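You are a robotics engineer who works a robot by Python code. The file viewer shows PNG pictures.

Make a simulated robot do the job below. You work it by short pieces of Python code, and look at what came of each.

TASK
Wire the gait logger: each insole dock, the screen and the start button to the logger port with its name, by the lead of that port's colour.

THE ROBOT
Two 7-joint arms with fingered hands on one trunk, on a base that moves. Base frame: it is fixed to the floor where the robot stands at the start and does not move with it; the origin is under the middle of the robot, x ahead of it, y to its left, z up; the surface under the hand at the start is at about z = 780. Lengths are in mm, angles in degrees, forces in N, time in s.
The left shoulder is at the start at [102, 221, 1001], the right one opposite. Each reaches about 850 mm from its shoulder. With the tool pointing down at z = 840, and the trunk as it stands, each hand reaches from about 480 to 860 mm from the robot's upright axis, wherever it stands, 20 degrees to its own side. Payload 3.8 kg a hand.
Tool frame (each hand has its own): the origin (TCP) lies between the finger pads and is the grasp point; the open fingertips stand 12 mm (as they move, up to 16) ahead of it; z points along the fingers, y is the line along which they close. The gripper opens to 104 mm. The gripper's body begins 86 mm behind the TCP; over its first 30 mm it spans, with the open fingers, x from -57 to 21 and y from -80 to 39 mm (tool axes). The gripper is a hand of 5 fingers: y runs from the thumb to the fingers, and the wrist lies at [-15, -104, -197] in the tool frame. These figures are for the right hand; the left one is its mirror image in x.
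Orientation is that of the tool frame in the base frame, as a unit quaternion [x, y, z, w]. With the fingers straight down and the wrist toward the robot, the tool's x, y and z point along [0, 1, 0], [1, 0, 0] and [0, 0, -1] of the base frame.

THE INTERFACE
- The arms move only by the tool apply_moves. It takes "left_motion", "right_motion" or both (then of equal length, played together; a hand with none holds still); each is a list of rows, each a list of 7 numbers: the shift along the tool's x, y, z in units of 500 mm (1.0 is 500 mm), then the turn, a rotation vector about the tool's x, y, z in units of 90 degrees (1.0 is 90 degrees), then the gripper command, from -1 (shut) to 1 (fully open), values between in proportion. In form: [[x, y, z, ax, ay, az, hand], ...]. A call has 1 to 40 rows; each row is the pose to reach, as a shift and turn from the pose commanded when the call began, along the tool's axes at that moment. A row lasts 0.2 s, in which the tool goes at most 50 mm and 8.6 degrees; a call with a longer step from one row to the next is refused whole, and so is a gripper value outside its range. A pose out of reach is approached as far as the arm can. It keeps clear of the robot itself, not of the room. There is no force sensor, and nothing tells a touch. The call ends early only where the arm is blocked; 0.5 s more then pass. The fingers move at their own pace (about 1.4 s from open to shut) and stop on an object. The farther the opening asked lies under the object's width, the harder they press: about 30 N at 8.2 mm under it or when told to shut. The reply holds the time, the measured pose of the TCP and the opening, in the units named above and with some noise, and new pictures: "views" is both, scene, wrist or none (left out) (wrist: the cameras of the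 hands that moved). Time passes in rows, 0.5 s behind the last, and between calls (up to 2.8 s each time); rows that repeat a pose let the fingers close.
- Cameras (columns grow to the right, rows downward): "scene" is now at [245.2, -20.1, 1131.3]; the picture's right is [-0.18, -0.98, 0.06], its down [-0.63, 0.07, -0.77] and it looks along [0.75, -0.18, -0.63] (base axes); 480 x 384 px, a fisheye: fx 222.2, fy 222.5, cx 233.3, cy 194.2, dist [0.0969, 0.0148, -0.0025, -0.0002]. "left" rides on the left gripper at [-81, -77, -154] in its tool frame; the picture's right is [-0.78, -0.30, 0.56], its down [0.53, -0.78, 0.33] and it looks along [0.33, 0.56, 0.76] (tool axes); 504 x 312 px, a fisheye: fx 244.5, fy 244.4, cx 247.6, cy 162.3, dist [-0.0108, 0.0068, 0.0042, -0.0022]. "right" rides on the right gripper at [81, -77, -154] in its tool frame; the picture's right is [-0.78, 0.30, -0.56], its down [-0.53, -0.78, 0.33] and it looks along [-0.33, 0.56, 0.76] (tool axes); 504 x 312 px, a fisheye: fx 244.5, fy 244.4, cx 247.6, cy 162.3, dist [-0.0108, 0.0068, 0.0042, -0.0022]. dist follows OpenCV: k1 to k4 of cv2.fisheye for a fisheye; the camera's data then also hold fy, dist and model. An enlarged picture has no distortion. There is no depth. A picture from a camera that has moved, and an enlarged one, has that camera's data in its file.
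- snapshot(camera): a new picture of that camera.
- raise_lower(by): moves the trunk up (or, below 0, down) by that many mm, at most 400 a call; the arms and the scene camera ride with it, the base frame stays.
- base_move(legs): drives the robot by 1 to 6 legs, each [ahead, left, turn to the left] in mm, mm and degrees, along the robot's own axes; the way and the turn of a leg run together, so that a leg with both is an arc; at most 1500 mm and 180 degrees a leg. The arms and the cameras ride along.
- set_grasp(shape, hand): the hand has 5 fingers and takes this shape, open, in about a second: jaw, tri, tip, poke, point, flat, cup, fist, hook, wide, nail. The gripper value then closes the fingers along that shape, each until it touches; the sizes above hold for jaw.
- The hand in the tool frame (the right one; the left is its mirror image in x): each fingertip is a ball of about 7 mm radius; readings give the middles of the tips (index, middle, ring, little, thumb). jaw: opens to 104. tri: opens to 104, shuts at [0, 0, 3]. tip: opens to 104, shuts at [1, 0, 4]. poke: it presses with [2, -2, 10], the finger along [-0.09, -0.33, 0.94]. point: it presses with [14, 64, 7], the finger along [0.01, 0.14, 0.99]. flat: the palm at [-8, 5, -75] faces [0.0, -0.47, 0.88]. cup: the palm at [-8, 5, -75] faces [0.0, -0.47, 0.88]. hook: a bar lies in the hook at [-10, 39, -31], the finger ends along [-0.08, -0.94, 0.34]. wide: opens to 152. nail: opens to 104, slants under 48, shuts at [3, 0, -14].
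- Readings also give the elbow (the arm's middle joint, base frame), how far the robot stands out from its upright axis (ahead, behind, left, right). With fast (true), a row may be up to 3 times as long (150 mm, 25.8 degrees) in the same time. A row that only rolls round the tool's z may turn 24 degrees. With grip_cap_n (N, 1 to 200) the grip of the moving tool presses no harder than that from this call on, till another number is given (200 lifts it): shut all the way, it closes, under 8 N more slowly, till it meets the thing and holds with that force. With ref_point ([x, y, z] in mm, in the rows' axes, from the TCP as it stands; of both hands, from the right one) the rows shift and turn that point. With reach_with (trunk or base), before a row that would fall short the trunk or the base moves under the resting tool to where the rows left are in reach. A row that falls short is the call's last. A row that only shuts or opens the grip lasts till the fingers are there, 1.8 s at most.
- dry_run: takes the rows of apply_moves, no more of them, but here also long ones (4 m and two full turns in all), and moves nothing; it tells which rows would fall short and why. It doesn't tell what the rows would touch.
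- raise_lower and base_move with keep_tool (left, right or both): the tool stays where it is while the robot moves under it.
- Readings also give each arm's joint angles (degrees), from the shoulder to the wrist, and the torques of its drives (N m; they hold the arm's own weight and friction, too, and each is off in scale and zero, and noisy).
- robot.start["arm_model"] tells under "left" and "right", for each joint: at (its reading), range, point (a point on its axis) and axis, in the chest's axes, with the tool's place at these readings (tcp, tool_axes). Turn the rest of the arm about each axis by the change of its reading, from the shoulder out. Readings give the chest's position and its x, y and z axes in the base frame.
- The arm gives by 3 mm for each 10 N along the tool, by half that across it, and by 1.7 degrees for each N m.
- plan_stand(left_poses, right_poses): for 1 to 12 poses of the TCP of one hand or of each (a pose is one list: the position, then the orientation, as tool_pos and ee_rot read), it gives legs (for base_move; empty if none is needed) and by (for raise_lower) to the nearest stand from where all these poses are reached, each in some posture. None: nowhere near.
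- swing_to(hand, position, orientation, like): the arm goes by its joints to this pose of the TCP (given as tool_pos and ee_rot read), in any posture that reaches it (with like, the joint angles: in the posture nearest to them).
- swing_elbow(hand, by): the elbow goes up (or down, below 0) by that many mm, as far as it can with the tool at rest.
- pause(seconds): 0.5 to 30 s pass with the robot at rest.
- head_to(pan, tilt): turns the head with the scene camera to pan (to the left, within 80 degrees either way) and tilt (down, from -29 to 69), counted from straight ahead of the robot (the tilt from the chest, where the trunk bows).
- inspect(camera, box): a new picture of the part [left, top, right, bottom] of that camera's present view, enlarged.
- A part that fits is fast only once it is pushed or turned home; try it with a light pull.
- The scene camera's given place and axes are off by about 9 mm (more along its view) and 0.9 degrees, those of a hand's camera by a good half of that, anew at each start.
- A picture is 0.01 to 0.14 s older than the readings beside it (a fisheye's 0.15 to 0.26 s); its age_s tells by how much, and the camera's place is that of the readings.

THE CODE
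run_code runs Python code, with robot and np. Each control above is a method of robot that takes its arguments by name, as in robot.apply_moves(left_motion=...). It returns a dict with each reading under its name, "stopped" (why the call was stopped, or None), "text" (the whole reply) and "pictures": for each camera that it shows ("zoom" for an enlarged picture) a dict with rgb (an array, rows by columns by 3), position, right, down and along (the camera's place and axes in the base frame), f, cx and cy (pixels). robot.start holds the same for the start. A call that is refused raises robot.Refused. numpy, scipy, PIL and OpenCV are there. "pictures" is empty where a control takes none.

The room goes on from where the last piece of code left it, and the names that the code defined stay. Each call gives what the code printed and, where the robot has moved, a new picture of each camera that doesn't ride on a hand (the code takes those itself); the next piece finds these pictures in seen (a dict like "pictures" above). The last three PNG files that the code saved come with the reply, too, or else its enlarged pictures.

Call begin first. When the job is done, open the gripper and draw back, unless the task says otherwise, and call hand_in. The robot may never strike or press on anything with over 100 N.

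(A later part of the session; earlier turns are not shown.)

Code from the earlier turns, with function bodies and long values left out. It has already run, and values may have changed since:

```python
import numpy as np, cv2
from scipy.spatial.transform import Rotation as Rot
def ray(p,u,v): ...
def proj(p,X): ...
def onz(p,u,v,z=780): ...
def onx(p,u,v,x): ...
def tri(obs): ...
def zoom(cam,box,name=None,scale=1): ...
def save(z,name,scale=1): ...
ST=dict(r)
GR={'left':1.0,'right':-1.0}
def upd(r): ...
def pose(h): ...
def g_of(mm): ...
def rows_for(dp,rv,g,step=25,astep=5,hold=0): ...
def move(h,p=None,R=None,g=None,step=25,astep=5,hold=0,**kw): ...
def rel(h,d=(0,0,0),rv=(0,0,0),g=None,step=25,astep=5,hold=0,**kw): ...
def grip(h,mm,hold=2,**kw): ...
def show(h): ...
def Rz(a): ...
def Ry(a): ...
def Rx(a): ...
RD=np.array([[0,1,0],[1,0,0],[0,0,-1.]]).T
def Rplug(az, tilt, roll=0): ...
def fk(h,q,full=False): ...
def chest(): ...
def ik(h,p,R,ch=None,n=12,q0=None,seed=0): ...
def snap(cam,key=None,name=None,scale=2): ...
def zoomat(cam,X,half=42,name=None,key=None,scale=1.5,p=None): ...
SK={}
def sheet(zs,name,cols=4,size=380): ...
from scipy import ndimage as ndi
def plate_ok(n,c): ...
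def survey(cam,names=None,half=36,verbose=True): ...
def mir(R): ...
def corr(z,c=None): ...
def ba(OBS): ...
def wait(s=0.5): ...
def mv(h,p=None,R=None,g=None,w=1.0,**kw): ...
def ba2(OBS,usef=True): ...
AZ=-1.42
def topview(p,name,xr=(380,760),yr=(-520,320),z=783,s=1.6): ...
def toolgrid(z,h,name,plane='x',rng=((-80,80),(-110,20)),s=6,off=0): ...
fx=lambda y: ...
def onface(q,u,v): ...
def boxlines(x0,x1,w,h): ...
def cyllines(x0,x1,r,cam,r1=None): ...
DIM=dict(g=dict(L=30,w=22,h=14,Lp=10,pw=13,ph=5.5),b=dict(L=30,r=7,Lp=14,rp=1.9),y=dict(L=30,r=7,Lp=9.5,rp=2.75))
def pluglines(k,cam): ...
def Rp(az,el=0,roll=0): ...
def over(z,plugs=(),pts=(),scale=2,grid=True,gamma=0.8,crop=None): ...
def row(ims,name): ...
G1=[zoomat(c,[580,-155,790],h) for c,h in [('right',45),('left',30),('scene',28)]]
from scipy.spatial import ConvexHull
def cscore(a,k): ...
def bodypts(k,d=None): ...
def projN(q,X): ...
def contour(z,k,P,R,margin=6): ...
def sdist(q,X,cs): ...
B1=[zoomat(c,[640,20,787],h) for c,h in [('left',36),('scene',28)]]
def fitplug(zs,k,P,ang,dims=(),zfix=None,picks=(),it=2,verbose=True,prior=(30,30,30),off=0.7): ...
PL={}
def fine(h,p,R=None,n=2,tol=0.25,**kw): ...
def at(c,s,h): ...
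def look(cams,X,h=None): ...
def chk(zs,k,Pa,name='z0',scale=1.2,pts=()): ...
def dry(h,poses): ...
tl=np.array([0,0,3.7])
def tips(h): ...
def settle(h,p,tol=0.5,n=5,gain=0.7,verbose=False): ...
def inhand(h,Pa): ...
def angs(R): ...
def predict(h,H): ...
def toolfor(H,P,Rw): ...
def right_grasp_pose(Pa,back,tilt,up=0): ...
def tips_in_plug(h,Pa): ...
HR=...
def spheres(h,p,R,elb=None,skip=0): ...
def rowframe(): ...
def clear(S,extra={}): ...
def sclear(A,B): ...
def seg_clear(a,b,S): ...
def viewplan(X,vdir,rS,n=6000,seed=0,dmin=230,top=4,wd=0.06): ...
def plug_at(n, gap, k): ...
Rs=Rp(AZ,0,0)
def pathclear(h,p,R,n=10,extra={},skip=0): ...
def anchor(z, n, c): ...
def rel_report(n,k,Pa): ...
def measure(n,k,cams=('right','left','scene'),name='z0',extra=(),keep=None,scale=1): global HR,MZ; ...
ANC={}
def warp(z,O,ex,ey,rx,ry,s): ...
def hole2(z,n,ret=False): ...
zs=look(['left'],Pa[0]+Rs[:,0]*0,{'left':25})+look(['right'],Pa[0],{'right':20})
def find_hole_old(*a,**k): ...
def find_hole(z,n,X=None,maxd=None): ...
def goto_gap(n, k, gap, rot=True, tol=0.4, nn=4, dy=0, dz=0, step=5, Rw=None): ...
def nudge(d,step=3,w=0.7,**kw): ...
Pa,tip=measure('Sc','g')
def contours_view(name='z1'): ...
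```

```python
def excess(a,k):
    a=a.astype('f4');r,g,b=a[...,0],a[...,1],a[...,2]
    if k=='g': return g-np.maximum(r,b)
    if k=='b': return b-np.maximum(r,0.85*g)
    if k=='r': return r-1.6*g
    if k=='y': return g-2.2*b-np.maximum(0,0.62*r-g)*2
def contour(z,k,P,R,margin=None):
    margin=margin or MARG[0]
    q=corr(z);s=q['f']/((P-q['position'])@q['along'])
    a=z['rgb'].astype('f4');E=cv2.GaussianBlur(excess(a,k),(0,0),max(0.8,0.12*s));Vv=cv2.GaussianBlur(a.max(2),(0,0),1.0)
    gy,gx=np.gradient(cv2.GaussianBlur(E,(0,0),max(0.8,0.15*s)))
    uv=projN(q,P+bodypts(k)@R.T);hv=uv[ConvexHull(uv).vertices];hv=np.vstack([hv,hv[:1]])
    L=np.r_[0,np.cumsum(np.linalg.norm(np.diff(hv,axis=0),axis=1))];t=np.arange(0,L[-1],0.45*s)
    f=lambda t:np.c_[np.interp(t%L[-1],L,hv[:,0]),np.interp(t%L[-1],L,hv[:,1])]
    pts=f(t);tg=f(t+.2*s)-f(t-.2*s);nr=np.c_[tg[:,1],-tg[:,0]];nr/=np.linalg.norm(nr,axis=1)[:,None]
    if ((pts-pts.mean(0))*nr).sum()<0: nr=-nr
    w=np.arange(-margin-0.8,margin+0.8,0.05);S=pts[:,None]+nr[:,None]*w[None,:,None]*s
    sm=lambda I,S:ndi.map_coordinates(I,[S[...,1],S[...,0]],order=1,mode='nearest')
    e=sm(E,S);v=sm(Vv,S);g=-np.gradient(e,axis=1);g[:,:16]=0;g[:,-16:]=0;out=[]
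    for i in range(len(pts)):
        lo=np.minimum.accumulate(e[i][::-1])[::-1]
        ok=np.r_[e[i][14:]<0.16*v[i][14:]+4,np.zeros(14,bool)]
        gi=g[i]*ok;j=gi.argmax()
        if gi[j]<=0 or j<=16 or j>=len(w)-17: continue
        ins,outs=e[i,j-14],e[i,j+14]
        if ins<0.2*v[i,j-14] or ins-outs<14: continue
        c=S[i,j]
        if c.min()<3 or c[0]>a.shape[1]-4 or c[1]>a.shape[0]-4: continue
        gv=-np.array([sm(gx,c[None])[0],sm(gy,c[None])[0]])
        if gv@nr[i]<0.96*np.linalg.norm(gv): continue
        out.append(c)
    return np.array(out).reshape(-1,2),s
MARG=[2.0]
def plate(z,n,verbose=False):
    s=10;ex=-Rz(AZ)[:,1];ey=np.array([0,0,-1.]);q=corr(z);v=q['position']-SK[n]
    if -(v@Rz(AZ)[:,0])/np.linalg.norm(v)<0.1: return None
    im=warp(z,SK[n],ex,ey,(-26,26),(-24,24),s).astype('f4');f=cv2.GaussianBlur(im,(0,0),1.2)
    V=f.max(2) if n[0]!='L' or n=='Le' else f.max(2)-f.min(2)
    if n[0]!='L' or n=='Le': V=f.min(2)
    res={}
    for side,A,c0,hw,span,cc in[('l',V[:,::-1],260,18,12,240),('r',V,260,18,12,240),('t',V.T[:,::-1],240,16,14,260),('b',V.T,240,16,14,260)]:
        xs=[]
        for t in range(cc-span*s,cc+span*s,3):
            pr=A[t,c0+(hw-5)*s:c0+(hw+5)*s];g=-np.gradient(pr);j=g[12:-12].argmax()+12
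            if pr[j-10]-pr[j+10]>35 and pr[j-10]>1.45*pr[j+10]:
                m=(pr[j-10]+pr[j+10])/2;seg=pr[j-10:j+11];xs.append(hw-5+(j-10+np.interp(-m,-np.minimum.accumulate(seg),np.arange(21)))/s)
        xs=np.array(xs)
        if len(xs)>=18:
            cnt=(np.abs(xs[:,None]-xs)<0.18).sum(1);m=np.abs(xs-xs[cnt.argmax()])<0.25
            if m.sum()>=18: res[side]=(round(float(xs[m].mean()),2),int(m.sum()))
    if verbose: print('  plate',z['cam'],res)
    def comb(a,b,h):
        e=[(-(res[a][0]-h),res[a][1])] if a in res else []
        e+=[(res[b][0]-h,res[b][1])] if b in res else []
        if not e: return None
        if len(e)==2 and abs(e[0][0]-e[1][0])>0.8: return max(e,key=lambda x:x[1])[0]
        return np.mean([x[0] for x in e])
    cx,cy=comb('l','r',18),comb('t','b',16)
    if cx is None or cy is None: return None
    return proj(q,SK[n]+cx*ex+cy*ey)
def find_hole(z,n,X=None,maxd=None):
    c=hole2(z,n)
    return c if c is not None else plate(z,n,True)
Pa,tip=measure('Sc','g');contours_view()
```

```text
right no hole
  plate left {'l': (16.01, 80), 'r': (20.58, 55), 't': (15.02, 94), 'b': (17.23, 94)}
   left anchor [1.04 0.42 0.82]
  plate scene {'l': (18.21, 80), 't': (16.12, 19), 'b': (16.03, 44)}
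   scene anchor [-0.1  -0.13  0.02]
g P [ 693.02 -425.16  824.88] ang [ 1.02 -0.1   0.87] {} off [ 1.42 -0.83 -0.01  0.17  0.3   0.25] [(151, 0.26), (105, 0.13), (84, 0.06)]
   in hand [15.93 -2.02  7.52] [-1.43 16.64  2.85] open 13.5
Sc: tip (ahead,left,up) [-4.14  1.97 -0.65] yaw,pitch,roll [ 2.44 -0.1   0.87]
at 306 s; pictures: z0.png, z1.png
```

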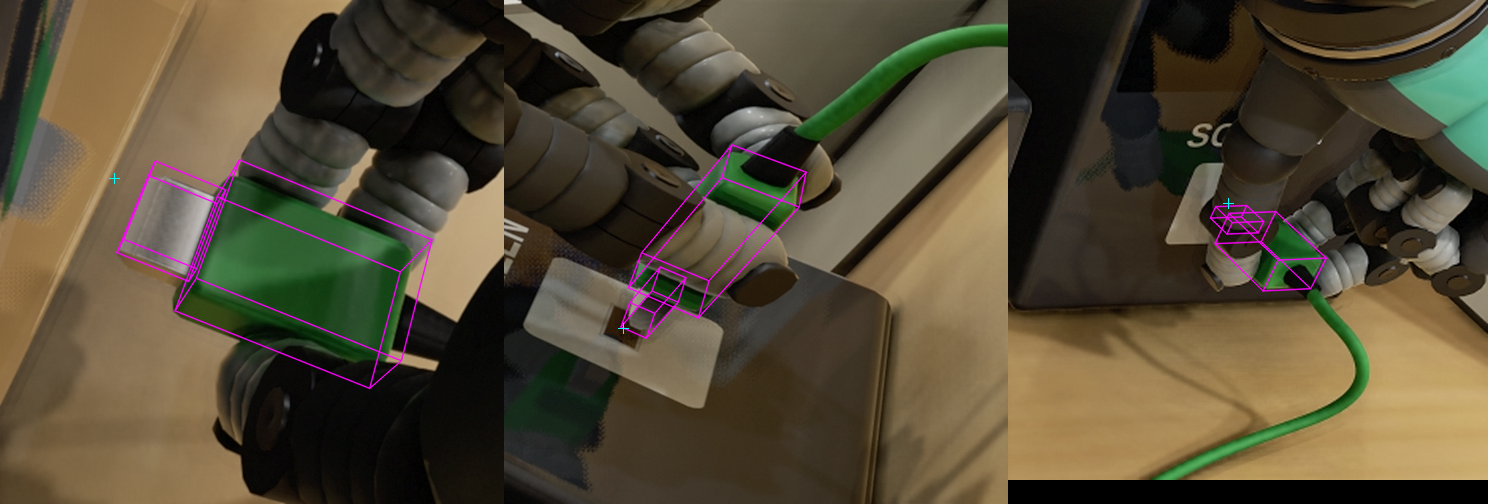

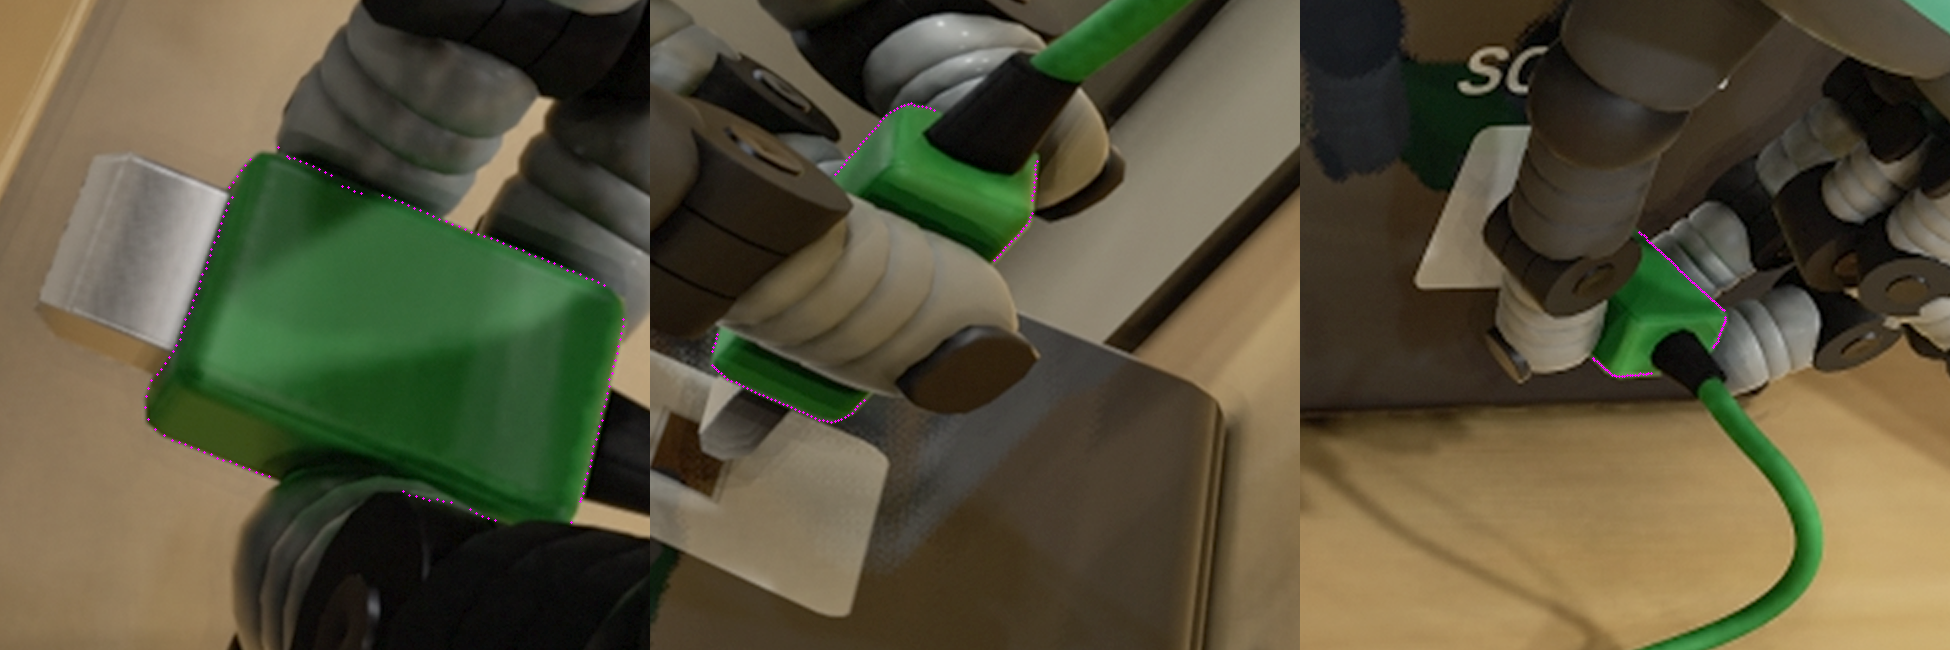

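```python
DIM['g']['e']=1.5
fitplug(G1,'g',[596.5,-143.2,791.2],[74.6,0,90],dims=('L','w','h','e'))
fitplug(G1,'g',[558.4,-132.1,791.2],[74.6,0,90],dims=('L','w','h','e'))
fitplug(MZ,'g',*Pa,dims=('L','w','h','e'),off=[1,.12,.25])
DIM['b']['e']=1.0
fitplug(B1,'b',*PL['b1'],dims=('L','r','e'))
fitplug(B1,'b',*PL['b2'],dims=('L','r','e'))
```

```text
g P [ 596.76 -143.24  790.99] ang [73.5  -0.55 89.98] {'L': 27.6, 'w': 17.81, 'h': 11.78, 'e': 2.15} off [-0.46  0.37  0.17 -0.63 -0.16 -0.02] [(185, 0.03), (148, 0.04), (201, 0.07)]
g P [ 558.51 -132.25  791.03] ang [73.62 -0.54 90.71] {'L': 27.65, 'w': 17.96, 'h': 11.83, 'e': 2.35} off [-0.46  0.41  0.2  -0.63 -0.12 -0.02] [(179, 0.03), (150, 0.06), (200, 0.07)]
g P [ 692.98 -424.99  825.16] ang [ 1.72  0.69 -0.67] {'L': 27.58, 'w': 17.76, 'h': 11.86, 'e': 1.98} off [ 1.15 -0.84  0.02  0.01 -0.06 -0.02] [(155, 0.08), (110, 0.04), (86, 0.07)]
b P [654.64  17.41 789.06] ang [49.53  1.9  15.61] {'L': 26.53, 'r': 5.85, 'e': 0.0} off [ 0.13 -0.79 -0.23  0.  ] [(159, 0.04), (150, 0.05)]
b P [624.45  44.06 789.92] ang [51.15  4.33  8.88] {'L': 26.15, 'r': 5.88, 'e': 0.0} off [ 0.2  -0.65 -0.32 -0.03] [(155, 0.03), (148, 0.04)]
at 306 s; pictures: none, as the robot has not moved
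```

```python
DIM['g'].update(L=27.6,w=17.85,h=11.85,e=2.2);DIM['b'].update(L=27.8,r=5.87,e=0.8);DIM['y'].update(L=27.8,r=5.87,e=0.8)
import io,contextlib
def qmeasure(n,k,**kw):
    b=io.StringIO()
    with contextlib.redirect_stdout(b): Pa,tip=measure(n,k,**kw)
    L=b.getvalue().strip().split('\n');print(L[-1],'|',[l.split()[0]+':-' for l in L if 'no hole' in l],L[-3].split('off')[1],'open',ST['right_opening']);return Pa,tip
def turn_about(X,rv,d=(0,0,0)):
    p,R=pose('right');Q=Rot.from_rotvec(np.radians(rv)).as_matrix()
    rel('right',X+Q@(p-X)-p+Rz(AZ)@np.array(d,float),rv,step=3,astep=1);wait(0.7)
def align(n,k,gap,tol=0.5,nn=6,atol=2.0,**kw):
    for i in range(nn+1):
        Pa,tip=qmeasure(n,k,**kw);a=Pa[1]-[AZ,0,0]
        if k!='g': a[2]=0
        if (np.hypot(*tip[1:])<tol and abs(tip[0]+gap)<1.5 and np.abs(a).max()<atol+1) or i==nn: break
        d=np.array([-gap-tip[0],-tip[1],-tip[2]]);d=d*(0.7 if np.linalg.norm(d)<3 else 1)
        if np.abs(a).max()>atol: turn_about(Pa[0]+Rp(*Pa[1])[:,0]*DIM[k]['Lp'],Rz(AZ)@np.array([-a[2],a[1],-a[0]]),d)
        else: rel('right',Rz(AZ)@d,step=3);wait(0.7)
    return Pa,tip
Pa,tip=align('Sc','g',3.5)
```

```text
Sc: tip (ahead,left,up) [-4.29  2.62 -0.07] yaw,pitch,roll [ 3.36  0.93 -1.16] | ['right:-']  [ 1.12 -0.58  0.03  0.01 -0.26 -0.01] [(157, 0.07), (104, 0.07), (83, 0.05)] open 13.5
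Sc: tip (ahead,left,up) [-2.91 -0.83 -0.23] yaw,pitch,roll [-0.83 -0.21  0.84] | ['right:-']  [-0.45  0.41 -0.04 -0.03  0.03  0.28] [(36, 0.03), (103, 0.06), (88, 0.06)] open 14.6
Sc: tip (ahead,left,up) [-3.51 -0.55  0.22] yaw,pitch,roll [-0.84 -0.18  0.67] | ['right:-']  [ 0.86 -0.13 -0.01  0.03 -0.06  0.17] [(65, 0.05), (105, 0.05), (87, 0.06)] open 14.6
Sc: tip (ahead,left,up) [-3.53 -0.51  0.26] yaw,pitch,roll [-0.82 -0.13  0.8 ] | ['right:-']  [ 0.85 -0.1  -0.02  0.04 -0.05  0.18] [(58, 0.03), (108, 0.06), (88, 0.07)] open 14.6
Sc: tip (ahead,left,up) [-3.52 -0.51  0.26] yaw,pitch,roll [-0.76 -0.14  0.83] | ['right:-']  [ 0.88 -0.12 -0.01  0.04 -0.04  0.15] [(62, 0.04), (107, 0.04), (87, 0.05)] open 14.6
Sc: tip (ahead,left,up) [-3.05  0.62 -0.78] yaw,pitch,roll [-0.18 -0.15  0.09] | ['right:-']  [ 1.25 -0.4  -0.04  0.06 -0.08  0.33] [(51, 0.03), (105, 0.05), (86, 0.09)] open 13.8
Sc: tip (ahead,left,up) [-2.54 -0.05 -0.84] yaw,pitch,roll [ 0.5   0.08 -0.47] | ['right:-']  [ 0.33  0.94 -0.01  0.09  0.39  0.02] [(63, 0.15), (105, 0.05), (89, 0.05)] open 13.8
at 313 s; pictures: scene, z0.png
```

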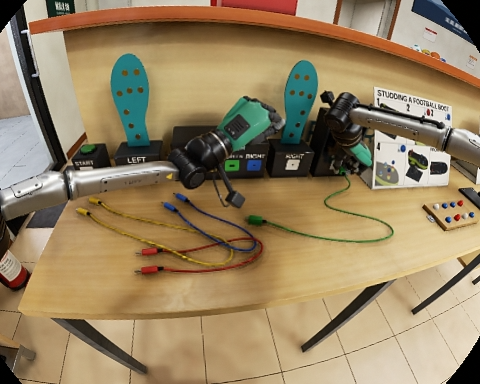

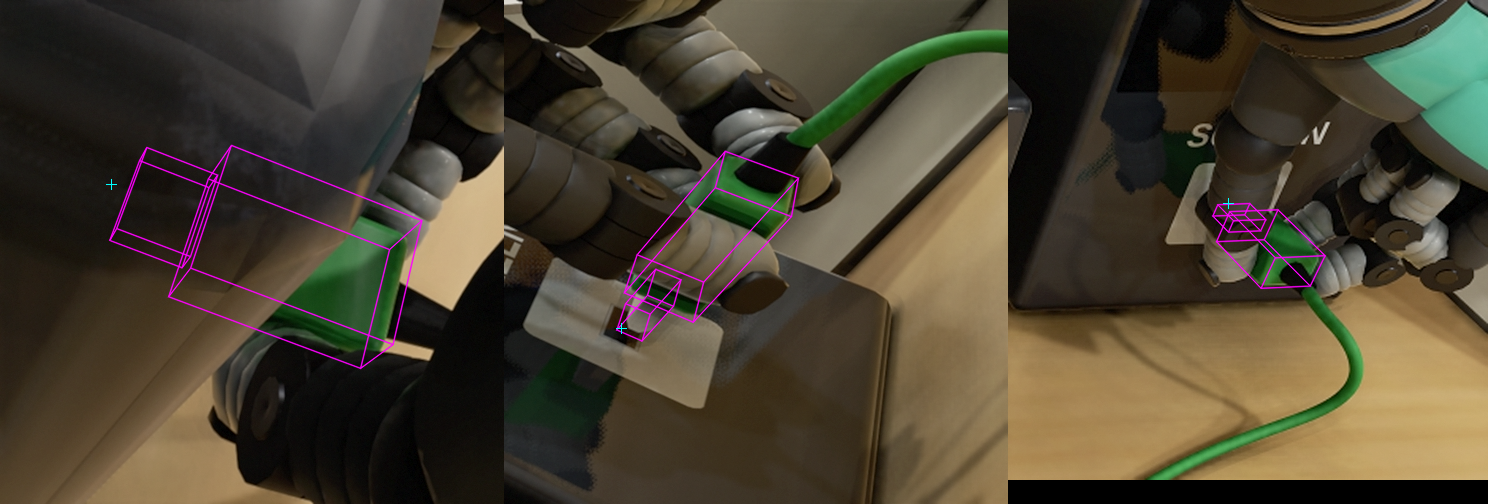

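```python
p,R=pose('right');cc=p+R@np.array([88,-86,-171]);print('camera cube centre',cc,'at full depth',cc+[12.5,0,0],clear(spheres('right',p+[12.5,0,0],R)[5:]))
nudge([6,0,0.5],step=1.5)
Pa,tip=qmeasure('Sc','g')
```

```text
camera cube centre [ 720.04 -340.47 1013.26] at full depth [ 732.54 -340.47 1013.26] (np.float64(5.1), 'insR', 1)
nudge [6.  0.  0.5] read [5.1  0.03 1.2 ] tq [19.0, 2.28, 8.4, -2.19, -1.05, -0.07, 0.01]
Sc: tip (ahead,left,up) [1.42 0.92 1.65] yaw,pitch,roll [-0.67  1.11  0.37] | ['right:-']  [ 0.   -0.    0.01 -0.04 -0.17  0.05] [0, (107, 0.06), (86, 0.06)] open 12.2
at 315 s; pictures: scene, z0.png
```

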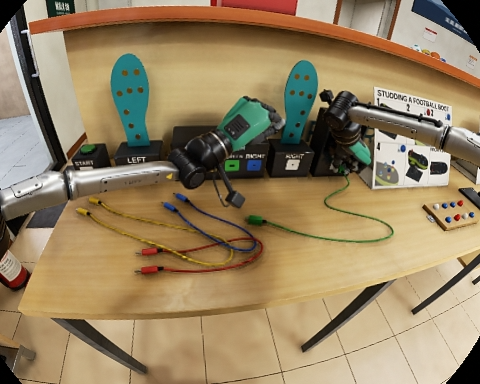

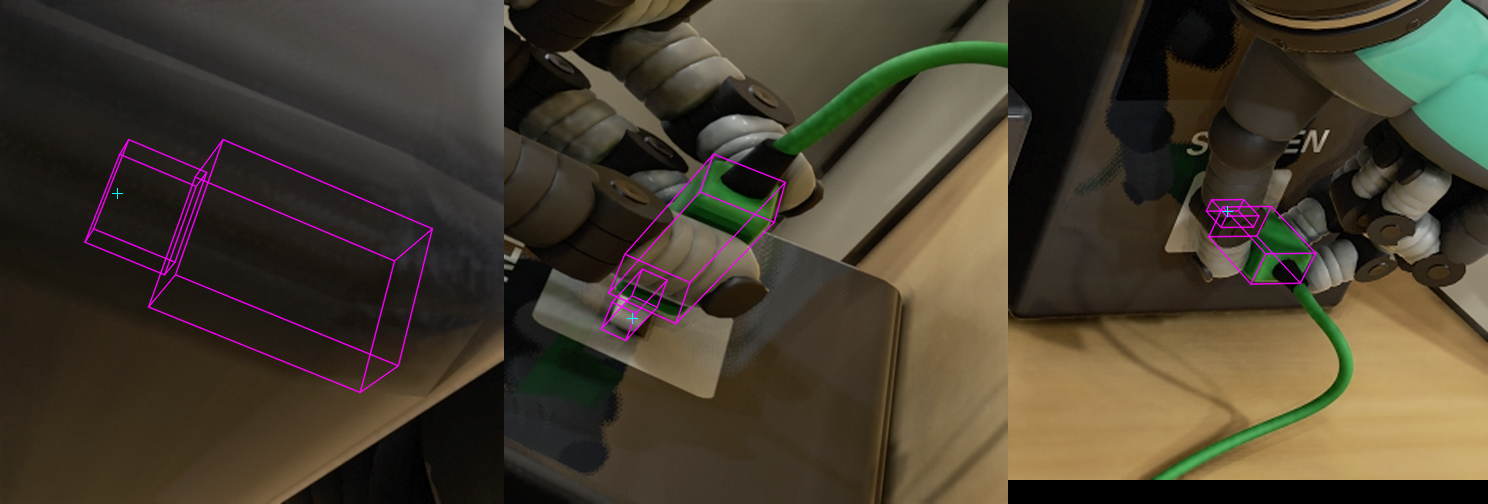

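```python
nudge([1.5,-0.5,-1.2],step=1)
Pa,tip=qmeasure('Sc','g',cams=('left','scene'),scale=1.4)
```

```text
nudge [ 1.5 -0.5 -1.2] read [ 2.32 -0.94 -1.4 ] tq [19.77, 2.87, 8.82, -2.28, -1.4, 0.23, 0.15]
Sc: tip (ahead,left,up) [2.01 0.92 0.2 ] yaw,pitch,roll [0.77 1.04 0.  ] | []  [ 0.01 -0.04 -0.16  0.04] [(109, 0.05), (88, 0.05)] open 12.1
at 316 s; pictures: scene, z0.png
```

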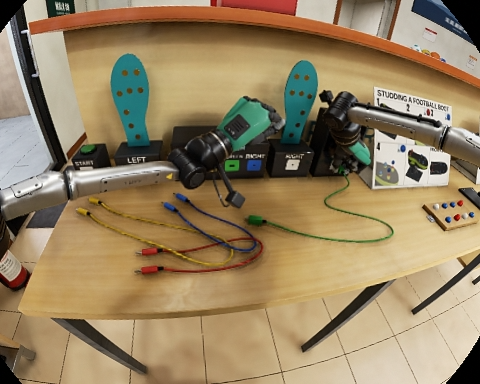

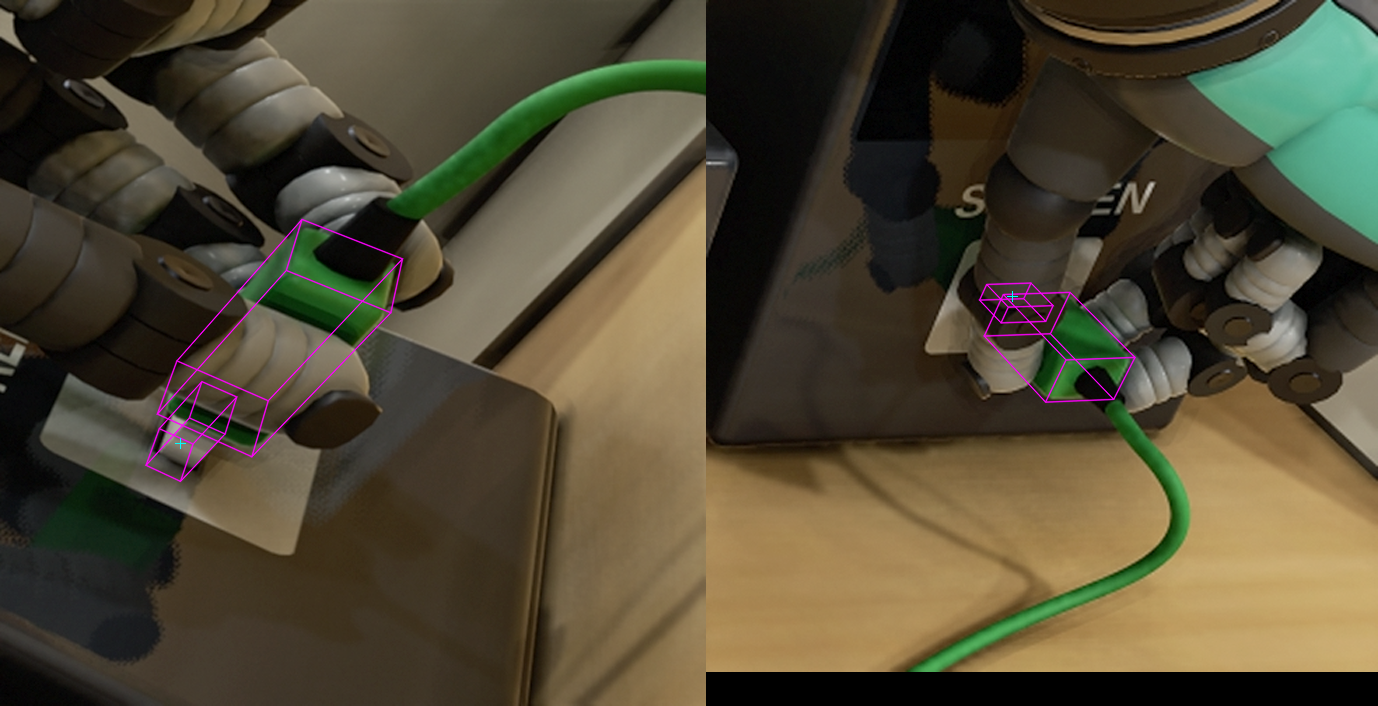

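```python
nudge([3,-0.6,0],step=1)
Pa,tip=qmeasure('Sc','g',cams=('left','scene'),scale=1.4);print(ANC,HR[0])
```

```text
nudge [ 3.  -0.6  0. ] read [ 2.2   0.05 -0.4 ] tq [20.7, 3.28, 9.51, -2.66, -1.8, 0.7, 0.34]
Sc: tip (ahead,left,up) [3.2  0.67 0.24] yaw,pitch,roll [0.34 0.4  0.17] | []  [ 0.01 -0.04 -0.19  0.06] [(107, 0.05), (89, 0.07)] open 14.2
{'right': array([ 0.31,  0.51, -0.19]), 'left': array([1.33, 0.55, 1.04]), 'scene': array([-0.07, -0.13,  0.07])} [14.62 -2.16  3.82]
at 318 s; pictures: scene, z0.png
```

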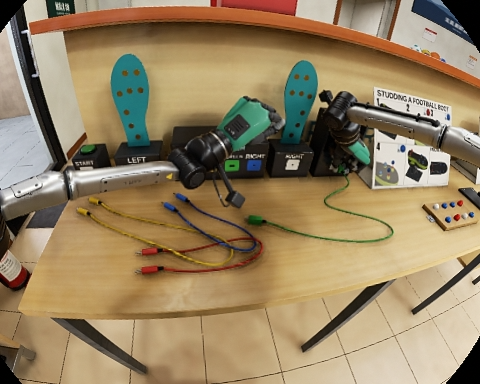

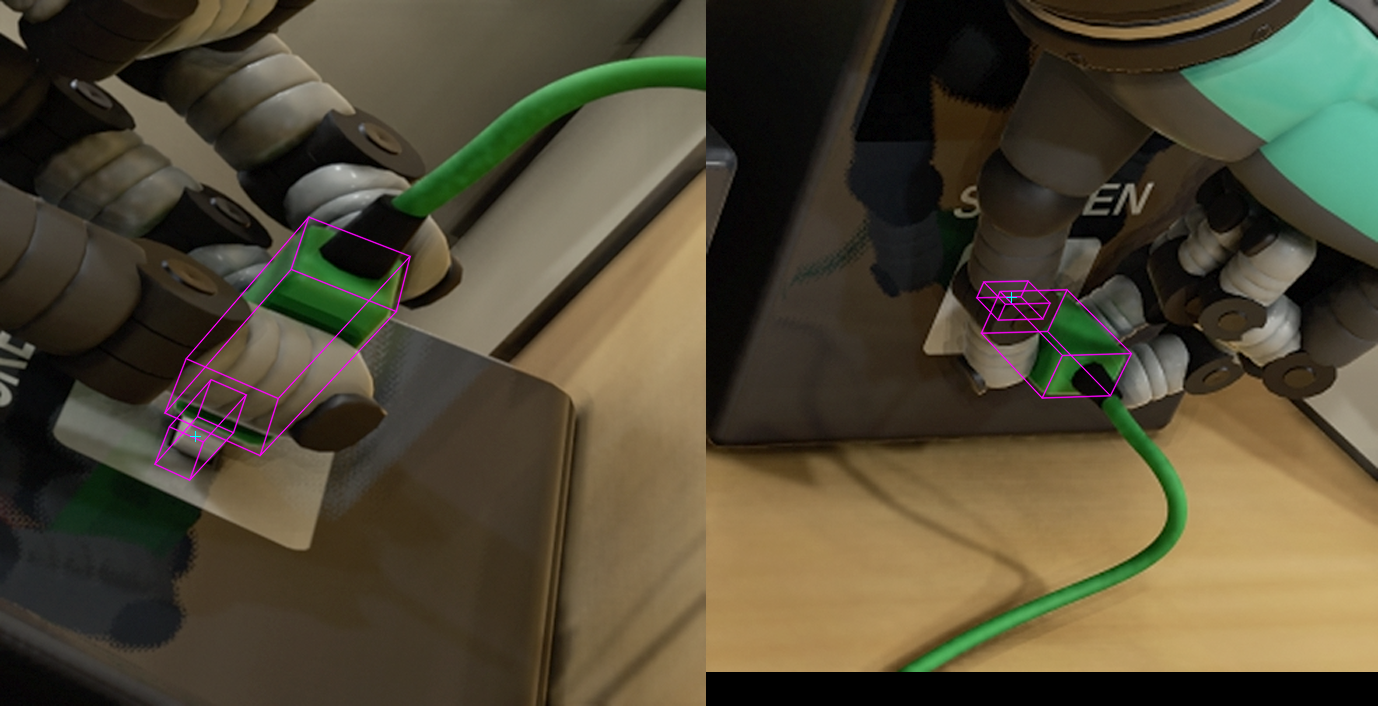

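```python
def jac(h):
    q=np.array(ST[h+'_joint angles']);cp,cR=chest();p=fk(h,q)[0]
    return np.array([cR@(fk(h,q+np.eye(7)[i]*0.1)[0]-p)/np.radians(0.1)/1000 for i in range(7)])
def force(h,t0):
    W=np.array([.3,.3,.3,.4,1,1,1.5]);dt=np.array(ST[h+'_joint torques'])-t0
    return Rz(AZ).T@np.linalg.lstsq(jac(h)*W[:,None],dt*W,rcond=None)[0]
T0=np.array([18.7,2.5,8.5,-2.3,-1.06,-0.1,0.0]);print(force('right',T0))
for i in range(2):
    nudge([3,-0.3,0],step=1,grip_cap_n=14)
    Pa,tip=qmeasure('Sc','g',cams=('left','scene'),scale=1.4);print('F',force('right',T0),ANC['left'],HR[0])
```

```text
[ 4.61 -0.3   1.92]
nudge [ 3.  -0.3  0. ] read [ 1.93 -1.25  0.6 ] tq [21.42, 3.93, 10.01, -3.01, -2.24, 1.07, 0.47]
Sc: tip (ahead,left,up) [4.66 0.45 0.2 ] yaw,pitch,roll [ 1.05  0.19 -1.15] | []  [ 0.02 -0.05 -0.19 -0.02] [(109, 0.04), (90, 0.07)] open 13.6
F [ 7.04 -0.66  2.74] [1.3  0.55 0.9 ] [13.99 -3.06  4.23]
nudge [ 3.  -0.3  0. ] read [ 2.19  0.55 -0.1 ] tq [21.39, 3.81, 9.64, -3.21, -2.22, 0.99, 0.47]
Sc: tip (ahead,left,up) [8.41 0.2  0.27] yaw,pitch,roll [-1.21 -0.48 -1.13] | []  [ 0.02 -0.03 -0.13 -0.08] [(86, 0.06), (88, 0.07)] open 13.4
F [ 6.8  -1.03  2.59] [1.38 0.58 1.  ] [15.59 -2.72  4.37]
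at 322 s; pictures: scene, z0.png
```

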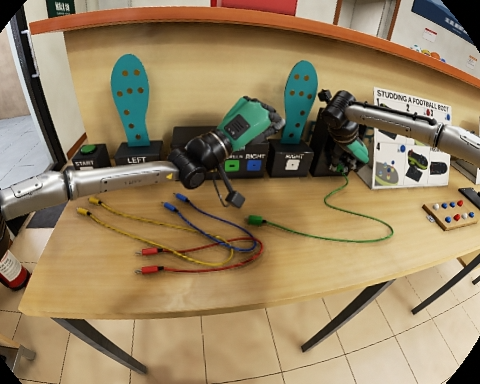

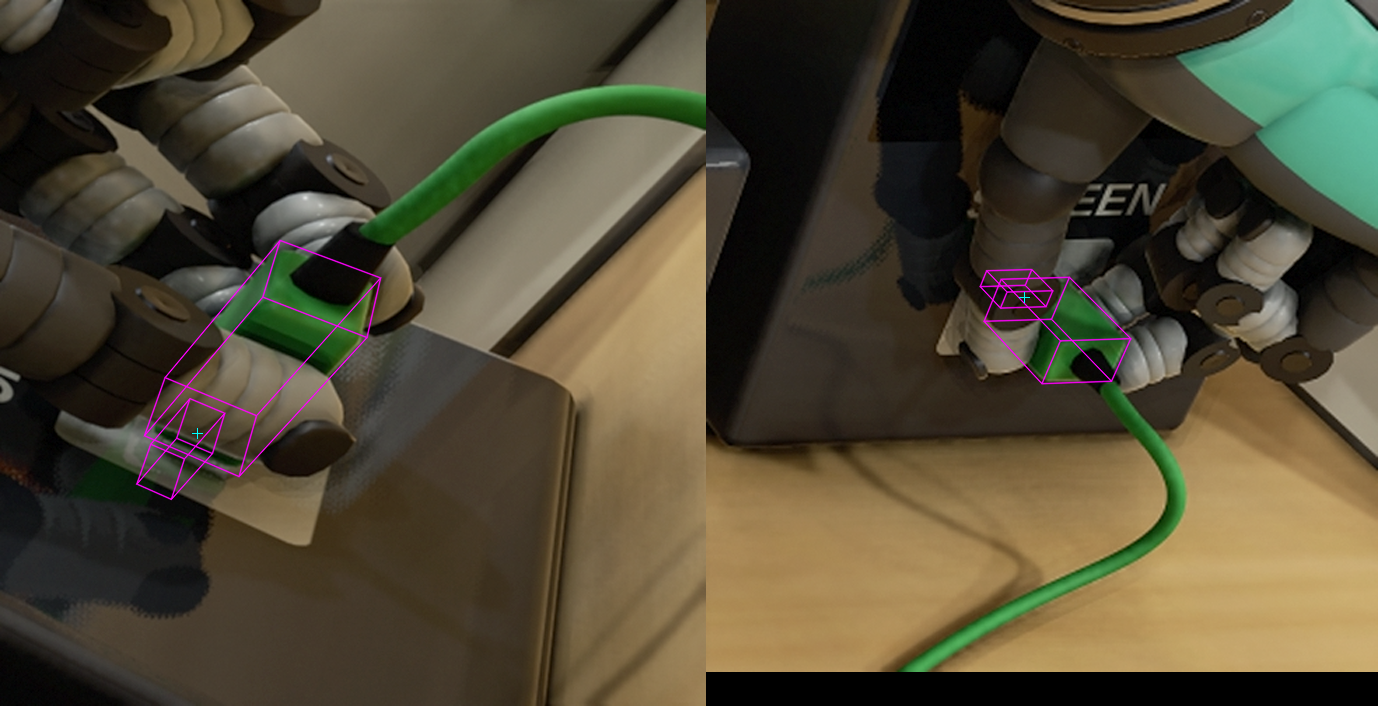

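```python
for i in range(2):
    nudge([2.5,0,-0.2],step=1)
    Pa,tip=qmeasure('Sc','g',cams=('left','scene'),scale=1.4);print('F',force('right',T0),ANC['left'],HR[0],tips_in_plug('right',Pa)[[0,1,4]].ravel())
```

```text
nudge [ 2.5  0.  -0.2] read [ 1.11 -0.57  0.5 ] tq [21.28, 4.02, 9.68, -3.45, -2.33, 1.3, 0.55]
Sc: tip (ahead,left,up) [9.45 0.05 0.15] yaw,pitch,roll [-0.25 -0.03 -1.34] | ['scene:-']  [ 0.   -0.01 -0.11 -0.13] [(75, 0.04), (87, 0.09)] open 13.3
F [ 8.65 -1.37  1.93] [1.35 0.55 1.06] [15.32 -2.94  5.02] [ -9.41 -15.     0.28 -24.22 -15.3   -5.54 -15.54  12.07  -2.6 ]
nudge [ 2.5  0.  -0.2] read [ 2.3   0.06 -1.5 ] tq [22.15, 4.29, 10.29, -3.52, -2.85, 1.83, 0.75]
Sc: tip (ahead,left,up) [ 9.38 -0.03  0.24] yaw,pitch,roll [-0.14  0.29 -1.21] | ['scene:-']  [ 0.   -0.01 -0.13 -0.01] [(76, 0.04), (90, 0.09)] open 12.8
F [11.81 -1.85  2.63] [0.75 0.24 0.99] [13.45 -2.7   2.89] [ -6.16 -13.94  -1.88 -23.18 -14.22  -6.08 -13.15  12.28  -4.08]
at 325 s; pictures: scene, z0.png
```

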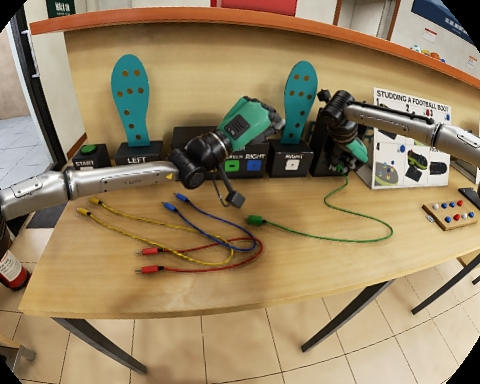

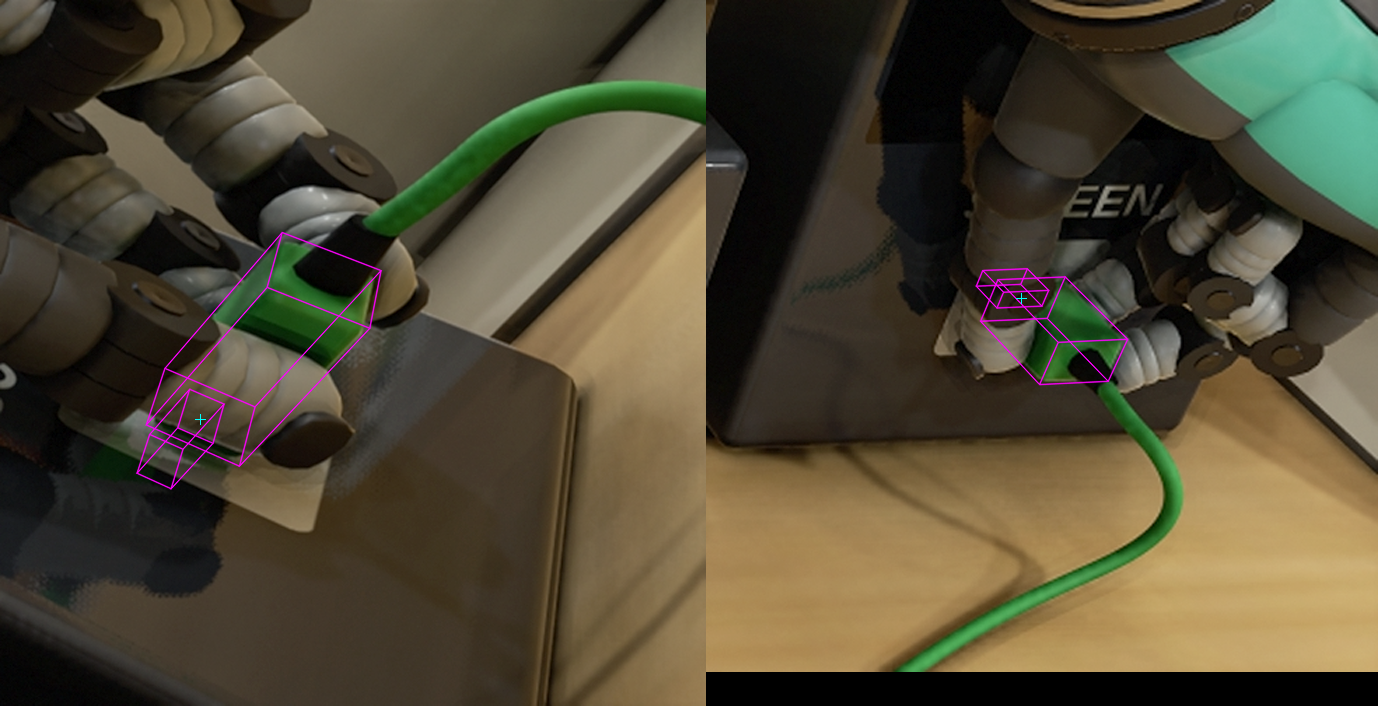

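```python
for d in [-4,-2.5]:
    nudge([d,0.3,0],step=1)
    Pa,tip=qmeasure('Sc','g',cams=('left','scene'),scale=1.4);F=force('right',T0);print('F',F)
    if F[0]<-1.5: break
```

```text
nudge [-4.   0.3  0. ] read [-1.21  0.37  0.6 ] tq [20.24, 3.21, 8.92, -3.56, -2.06, 0.8, 0.45]
Sc: tip (ahead,left,up) [9.28 0.23 0.29] yaw,pitch,roll [-0.26  0.07 -0.9 ] | ['scene:-']  [ 0.01 -0.02 -0.26 -0.12] [(77, 0.05), (87, 0.05)] open 12.9
F [ 6.39 -2.02  0.83]
nudge [-2.5  0.3  0. ] read [0.8  0.12 0.4 ] tq [19.17, 2.91, 8.28, -2.43, -1.19, 0.17, 0.22]
Sc: tip (ahead,left,up) [9.29 0.32 0.4 ] yaw,pitch,roll [-0.3   0.23 -0.35] | ['scene:-']  [ 0.   -0.02 -0.21 -0.06] [(74, 0.05), (87, 0.05)] open 13.0
F [ 1.69 -0.17 -0.03]
at 328 s; pictures: scene, z0.png
```

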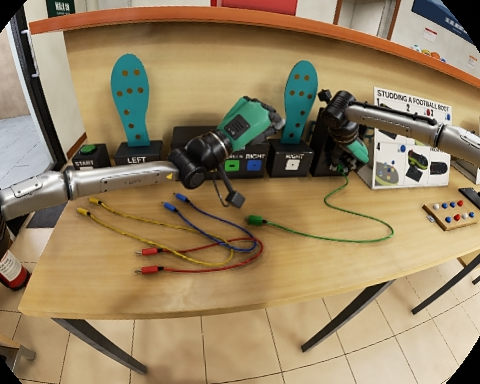

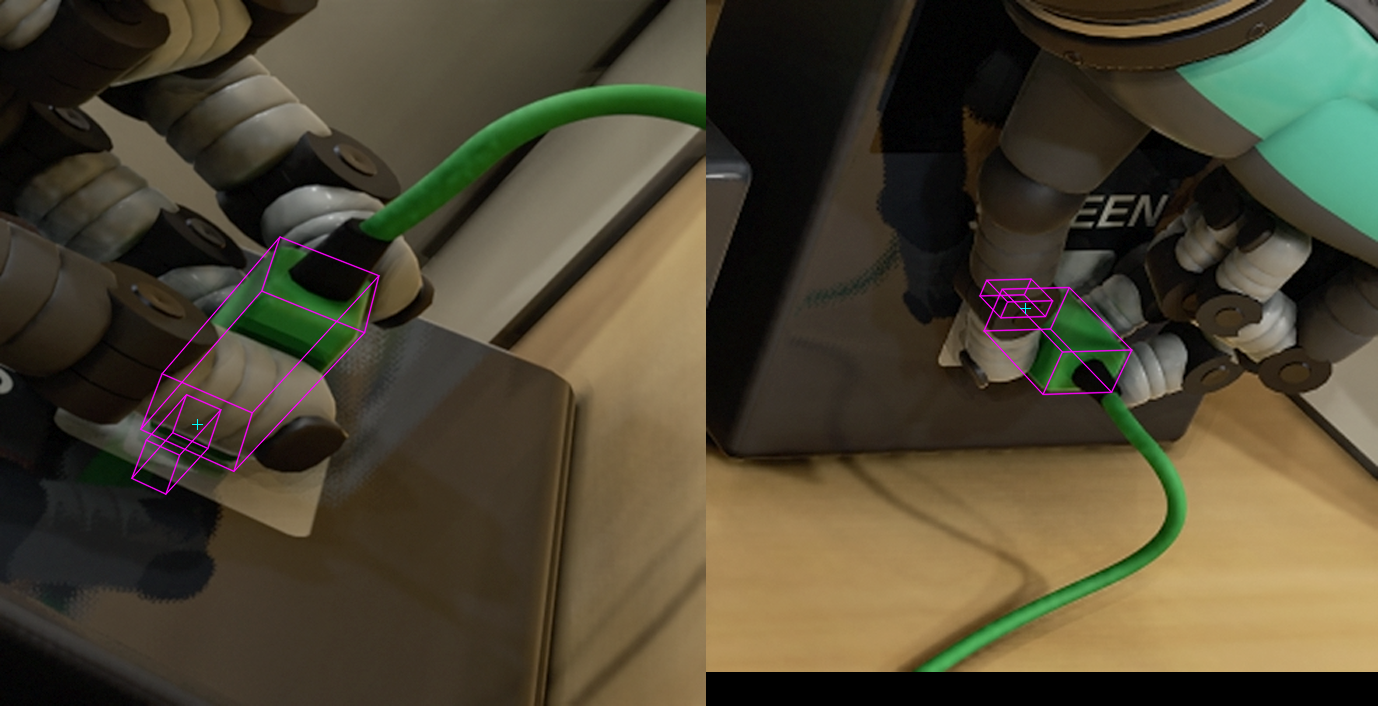

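```python
nudge([-2,0,0],step=1)
Pa,tip=qmeasure('Sc','g',cams=('left','scene'),scale=1.4);F=force('right',T0);print('F',F)
grip('right',30,hold=2);wait(0.5)
nudge([-8,0,12],step=4,w=0.5);nudge([-32,0,25],step=8,w=1)
def seat(n,k,cams=('right','left','scene'),name='z0',roll=0):
    P=plug_at(n,-DIM[k]['Lp'],k);zs=[];off=[]
    for c in cams:
        z=look([c],P-Rz(AZ)[:,0]*12,{c:32})[0];h=plate(z,n)
        if h is not None: z,e=anchor(z,n,h);off.append(0.15)
        else: off.append(1.5)
        zs.append(z)
    Pa=fitplug(zs,k,P,[AZ,0,roll],off=off,prior=(5,5,5));print(off);rel_report(n,k,Pa)
    row([over(z,[],scale=1,grid=False) for z in zs],name);return Pa
seat('Sc','g')
```

```text
nudge [-2  0  0] read [-1.21  0.27  0.2 ] tq [17.73, 2.04, 7.0, -2.66, -0.74, -0.51, -0.04]
Sc: tip (ahead,left,up) [9.06 0.33 0.38] yaw,pitch,roll [-1.33  0.4   0.52] | ['scene:-']  [ 0.01 -0.02 -0.34 -0.01] [(77, 0.06), (88, 0.09)] open 12.6
F [-1.64 -0.89 -1.64]
nudge [-8  0 12] read [-9.91  0.45 11.5 ] tq [18.09, 3.41, 8.26, -2.49, -1.04, -0.09, 0.03]
nudge [-32   0  25] read [-29.51  -0.13  24.7 ] tq [17.38, 3.88, 8.78, -2.28, -1.01, -0.14, 0.0]
g P [ 706.59 -427.05  825.61] ang [-2.22  0.67  0.09] {} off [ 0.32  1.78  0.   -0.06 -0.06 -0.03] [(183, 0.04), (193, 0.04), (142, 0.06)]
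[1.5, 0.15, 0.15]
Sc: tip (ahead,left,up) [ 9.47 -0.15  0.22] yaw,pitch,roll [-0.8   0.67  0.09]
at 336 s; pictures: scene, z0.png
```

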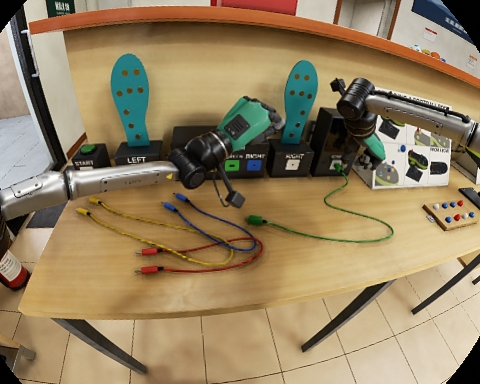

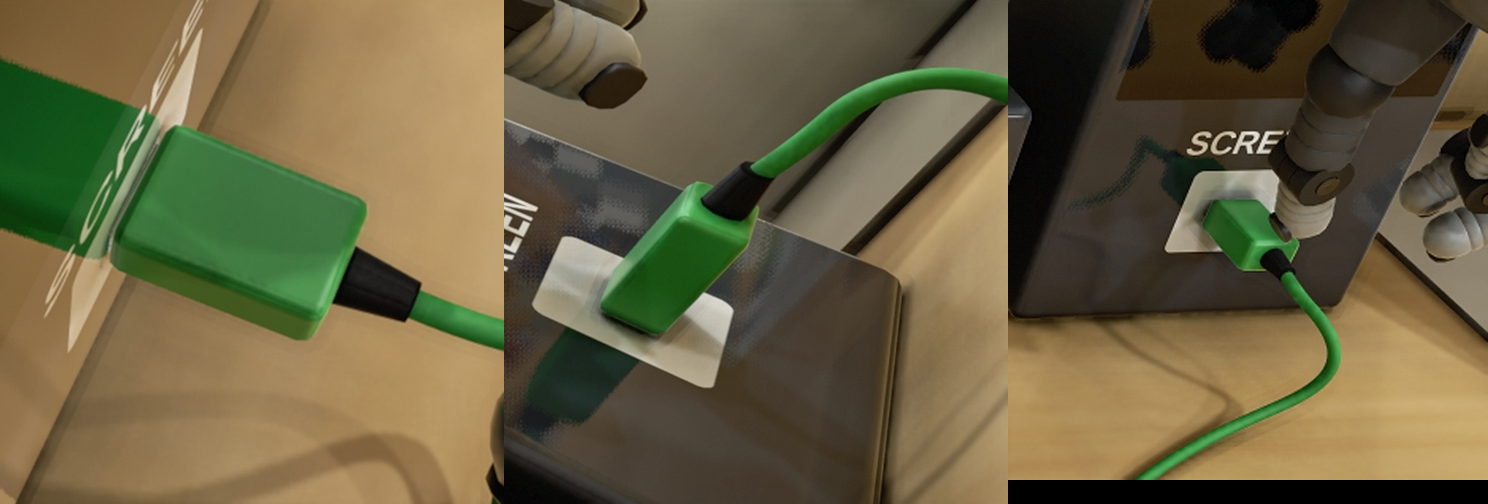

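```python
mv('right',[590,-420,900],Rplug(30,15),step=15,w=0);mv('right',[580,-380,900],RD,g=g_of(34),w=0)
print(pathclear('left',[570,-110,900],Rplug(74,-28)))
mv('left',[600,-150,950],Rplug(74,-28,-50),step=15,w=0)
mv('left',[560,-135,860],Rplug(74,-28),step=15)
upd(robot.set_grasp(shape='tip',hand='left'));GR['left']=g_of(30);grip('left',30);wait(0.5);show('left')
zs=look(['left','right','scene'],[555,-145,791])
MARG[0]=5;P,a=fitplug(zs,'g',*PL['g2'],zfix=791.2,off=[0.05,1.5,1.5]);MARG[0]=2
P,a=fitplug(zs,'g',P,a,zfix=791.2,off=[0.05,1.5,1.5])
chk(zs,'g',(P,a),scale=1)
```

```text
((np.float64(49.0), 'logger', 1), 155)
left [ 558.9 -136.3  858.8] x [ 0.25  0.85 -0.47] y [ 0.96 -0.28 -0.  ] z [-0.13 -0.45 -0.88] open 32.2 q [127.1, 20.4, -107.5, 98.3, 77.6, -38.4, 83.2] elb [371.5, 293.5, 1091.8]
g P [ 557.84 -133.03  790.92] ang [73.22 -0.02 89.82] {} off [-0.   -0.02 -4.92  0.17  1.04  0.78] [(100, 0.01), (193, 0.19), (182, 0.06)]
g P [ 557.78 -132.98  791.13] ang [73.12 -0.11 89.7 ] {} off [-0.   -0.    0.1  -1.43  1.03  0.67] [(100, 0.01), (25, 0.05), (182, 0.06)]
at 351 s; pictures: scene, z0.png
```

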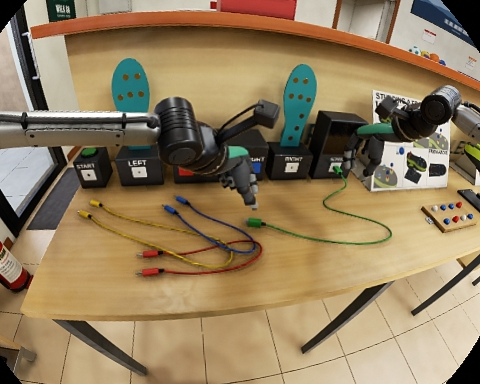

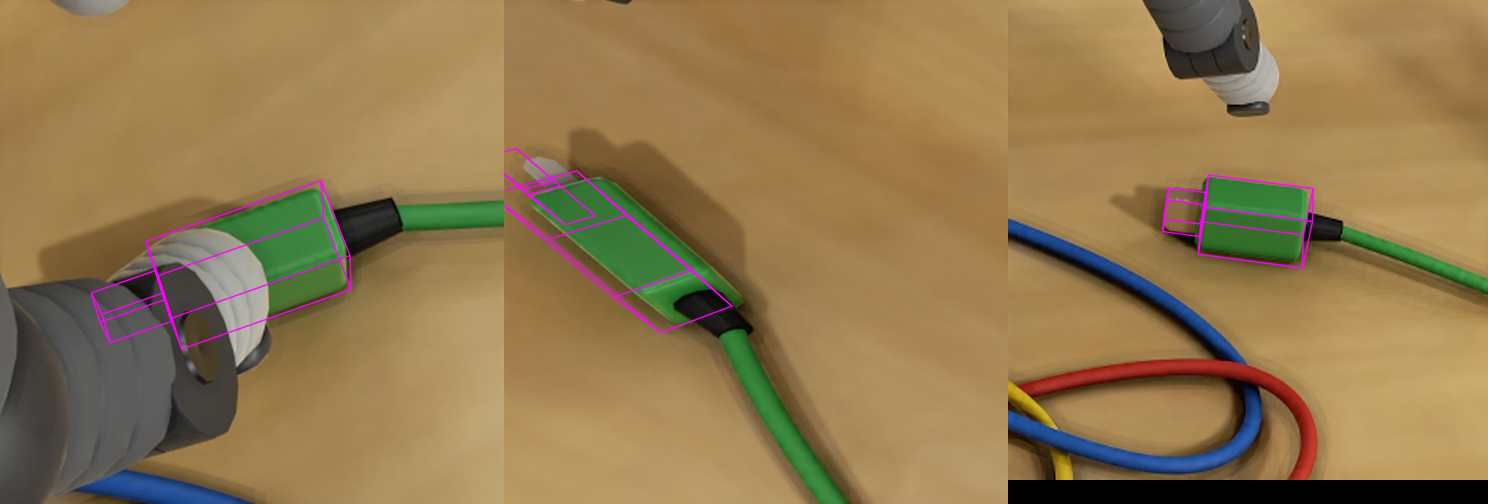

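```python
grip('left',26)
ax=Rp(a[0])[:,0];RL=Rplug(a[0],-28);tgt=P-5*ax;tgt[2]=790.3;T=tgt-RL@tl
mv('left',T+[0,0,18],RL,step=10)
zs=look(['left','scene'],P-12*ax);P,a=fitplug(zs,'g',P,a,zfix=791.2,off=[0.05,1.5])
tgt=P-5*ax;tgt[2]=790.0;T=tgt-RL@tl
print(settle('left',T,1.0,n=3))
grip('left',16,hold=1,grip_cap_n=6); grip('left',0,hold=3); wait(0.5)
print(ST['left_opening'],ST['left_fingertips'])
rel('left',[0,0,25],step=6);wait(1)
Pa=(P+[0,0,25],a)
zs=look(['left','right','scene'],Pa[0]-14*ax)
MARG[0]=5;Pa=fitplug(zs,'g',*Pa,off=[0.05,1.5,1.5]);MARG[0]=3;Pa=fitplug(zs,'g',*Pa,off=[0.05,1.5,1.5]);MARG[0]=2
H=inhand('left',Pa);print(ST['clock'],H[0],ST['left_opening'],tips_in_plug('left',Pa)[[0,4]])
chk(zs,'g',Pa,scale=1,pts=tips('left')[[0,4]])
```

```text
g P [ 558.21 -131.9   791.13] ang [73.08 -0.02 88.89] {} off [-0.   -0.   -0.01  0.56] [(178, 0.05), (119, 0.06)]
[0.63 0.02 0.43]
8.9 [[-0.7, 9.7, 3.8], [7.8, -1.9, -57.7], [24.5, -6.9, -64.0], [36.4, -6.0, -69.5], [-0.3, -12.9, 4.1]]
g P [ 557.56 -131.58  814.95] ang [70.47  2.04 90.89] {} off [ 0.   -0.   -1.38 -0.71 -0.22  0.28] [(155, 0.06), (138, 0.04), (122, 0.06)]
g P [ 557.56 -131.58  814.95] ang [70.47  2.03 90.83] {} off [ 0.   -0.   -1.36 -0.69 -0.21  0.27] [(152, 0.05), (132, 0.05), (122, 0.05)]
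362.5 [ 5.22 -0.94  1.93] 8.9 [[ -5.55   1.45  10.9 ]
 [ -6.42   0.77 -11.68]]
at 362 s; pictures: scene, z0.png
```

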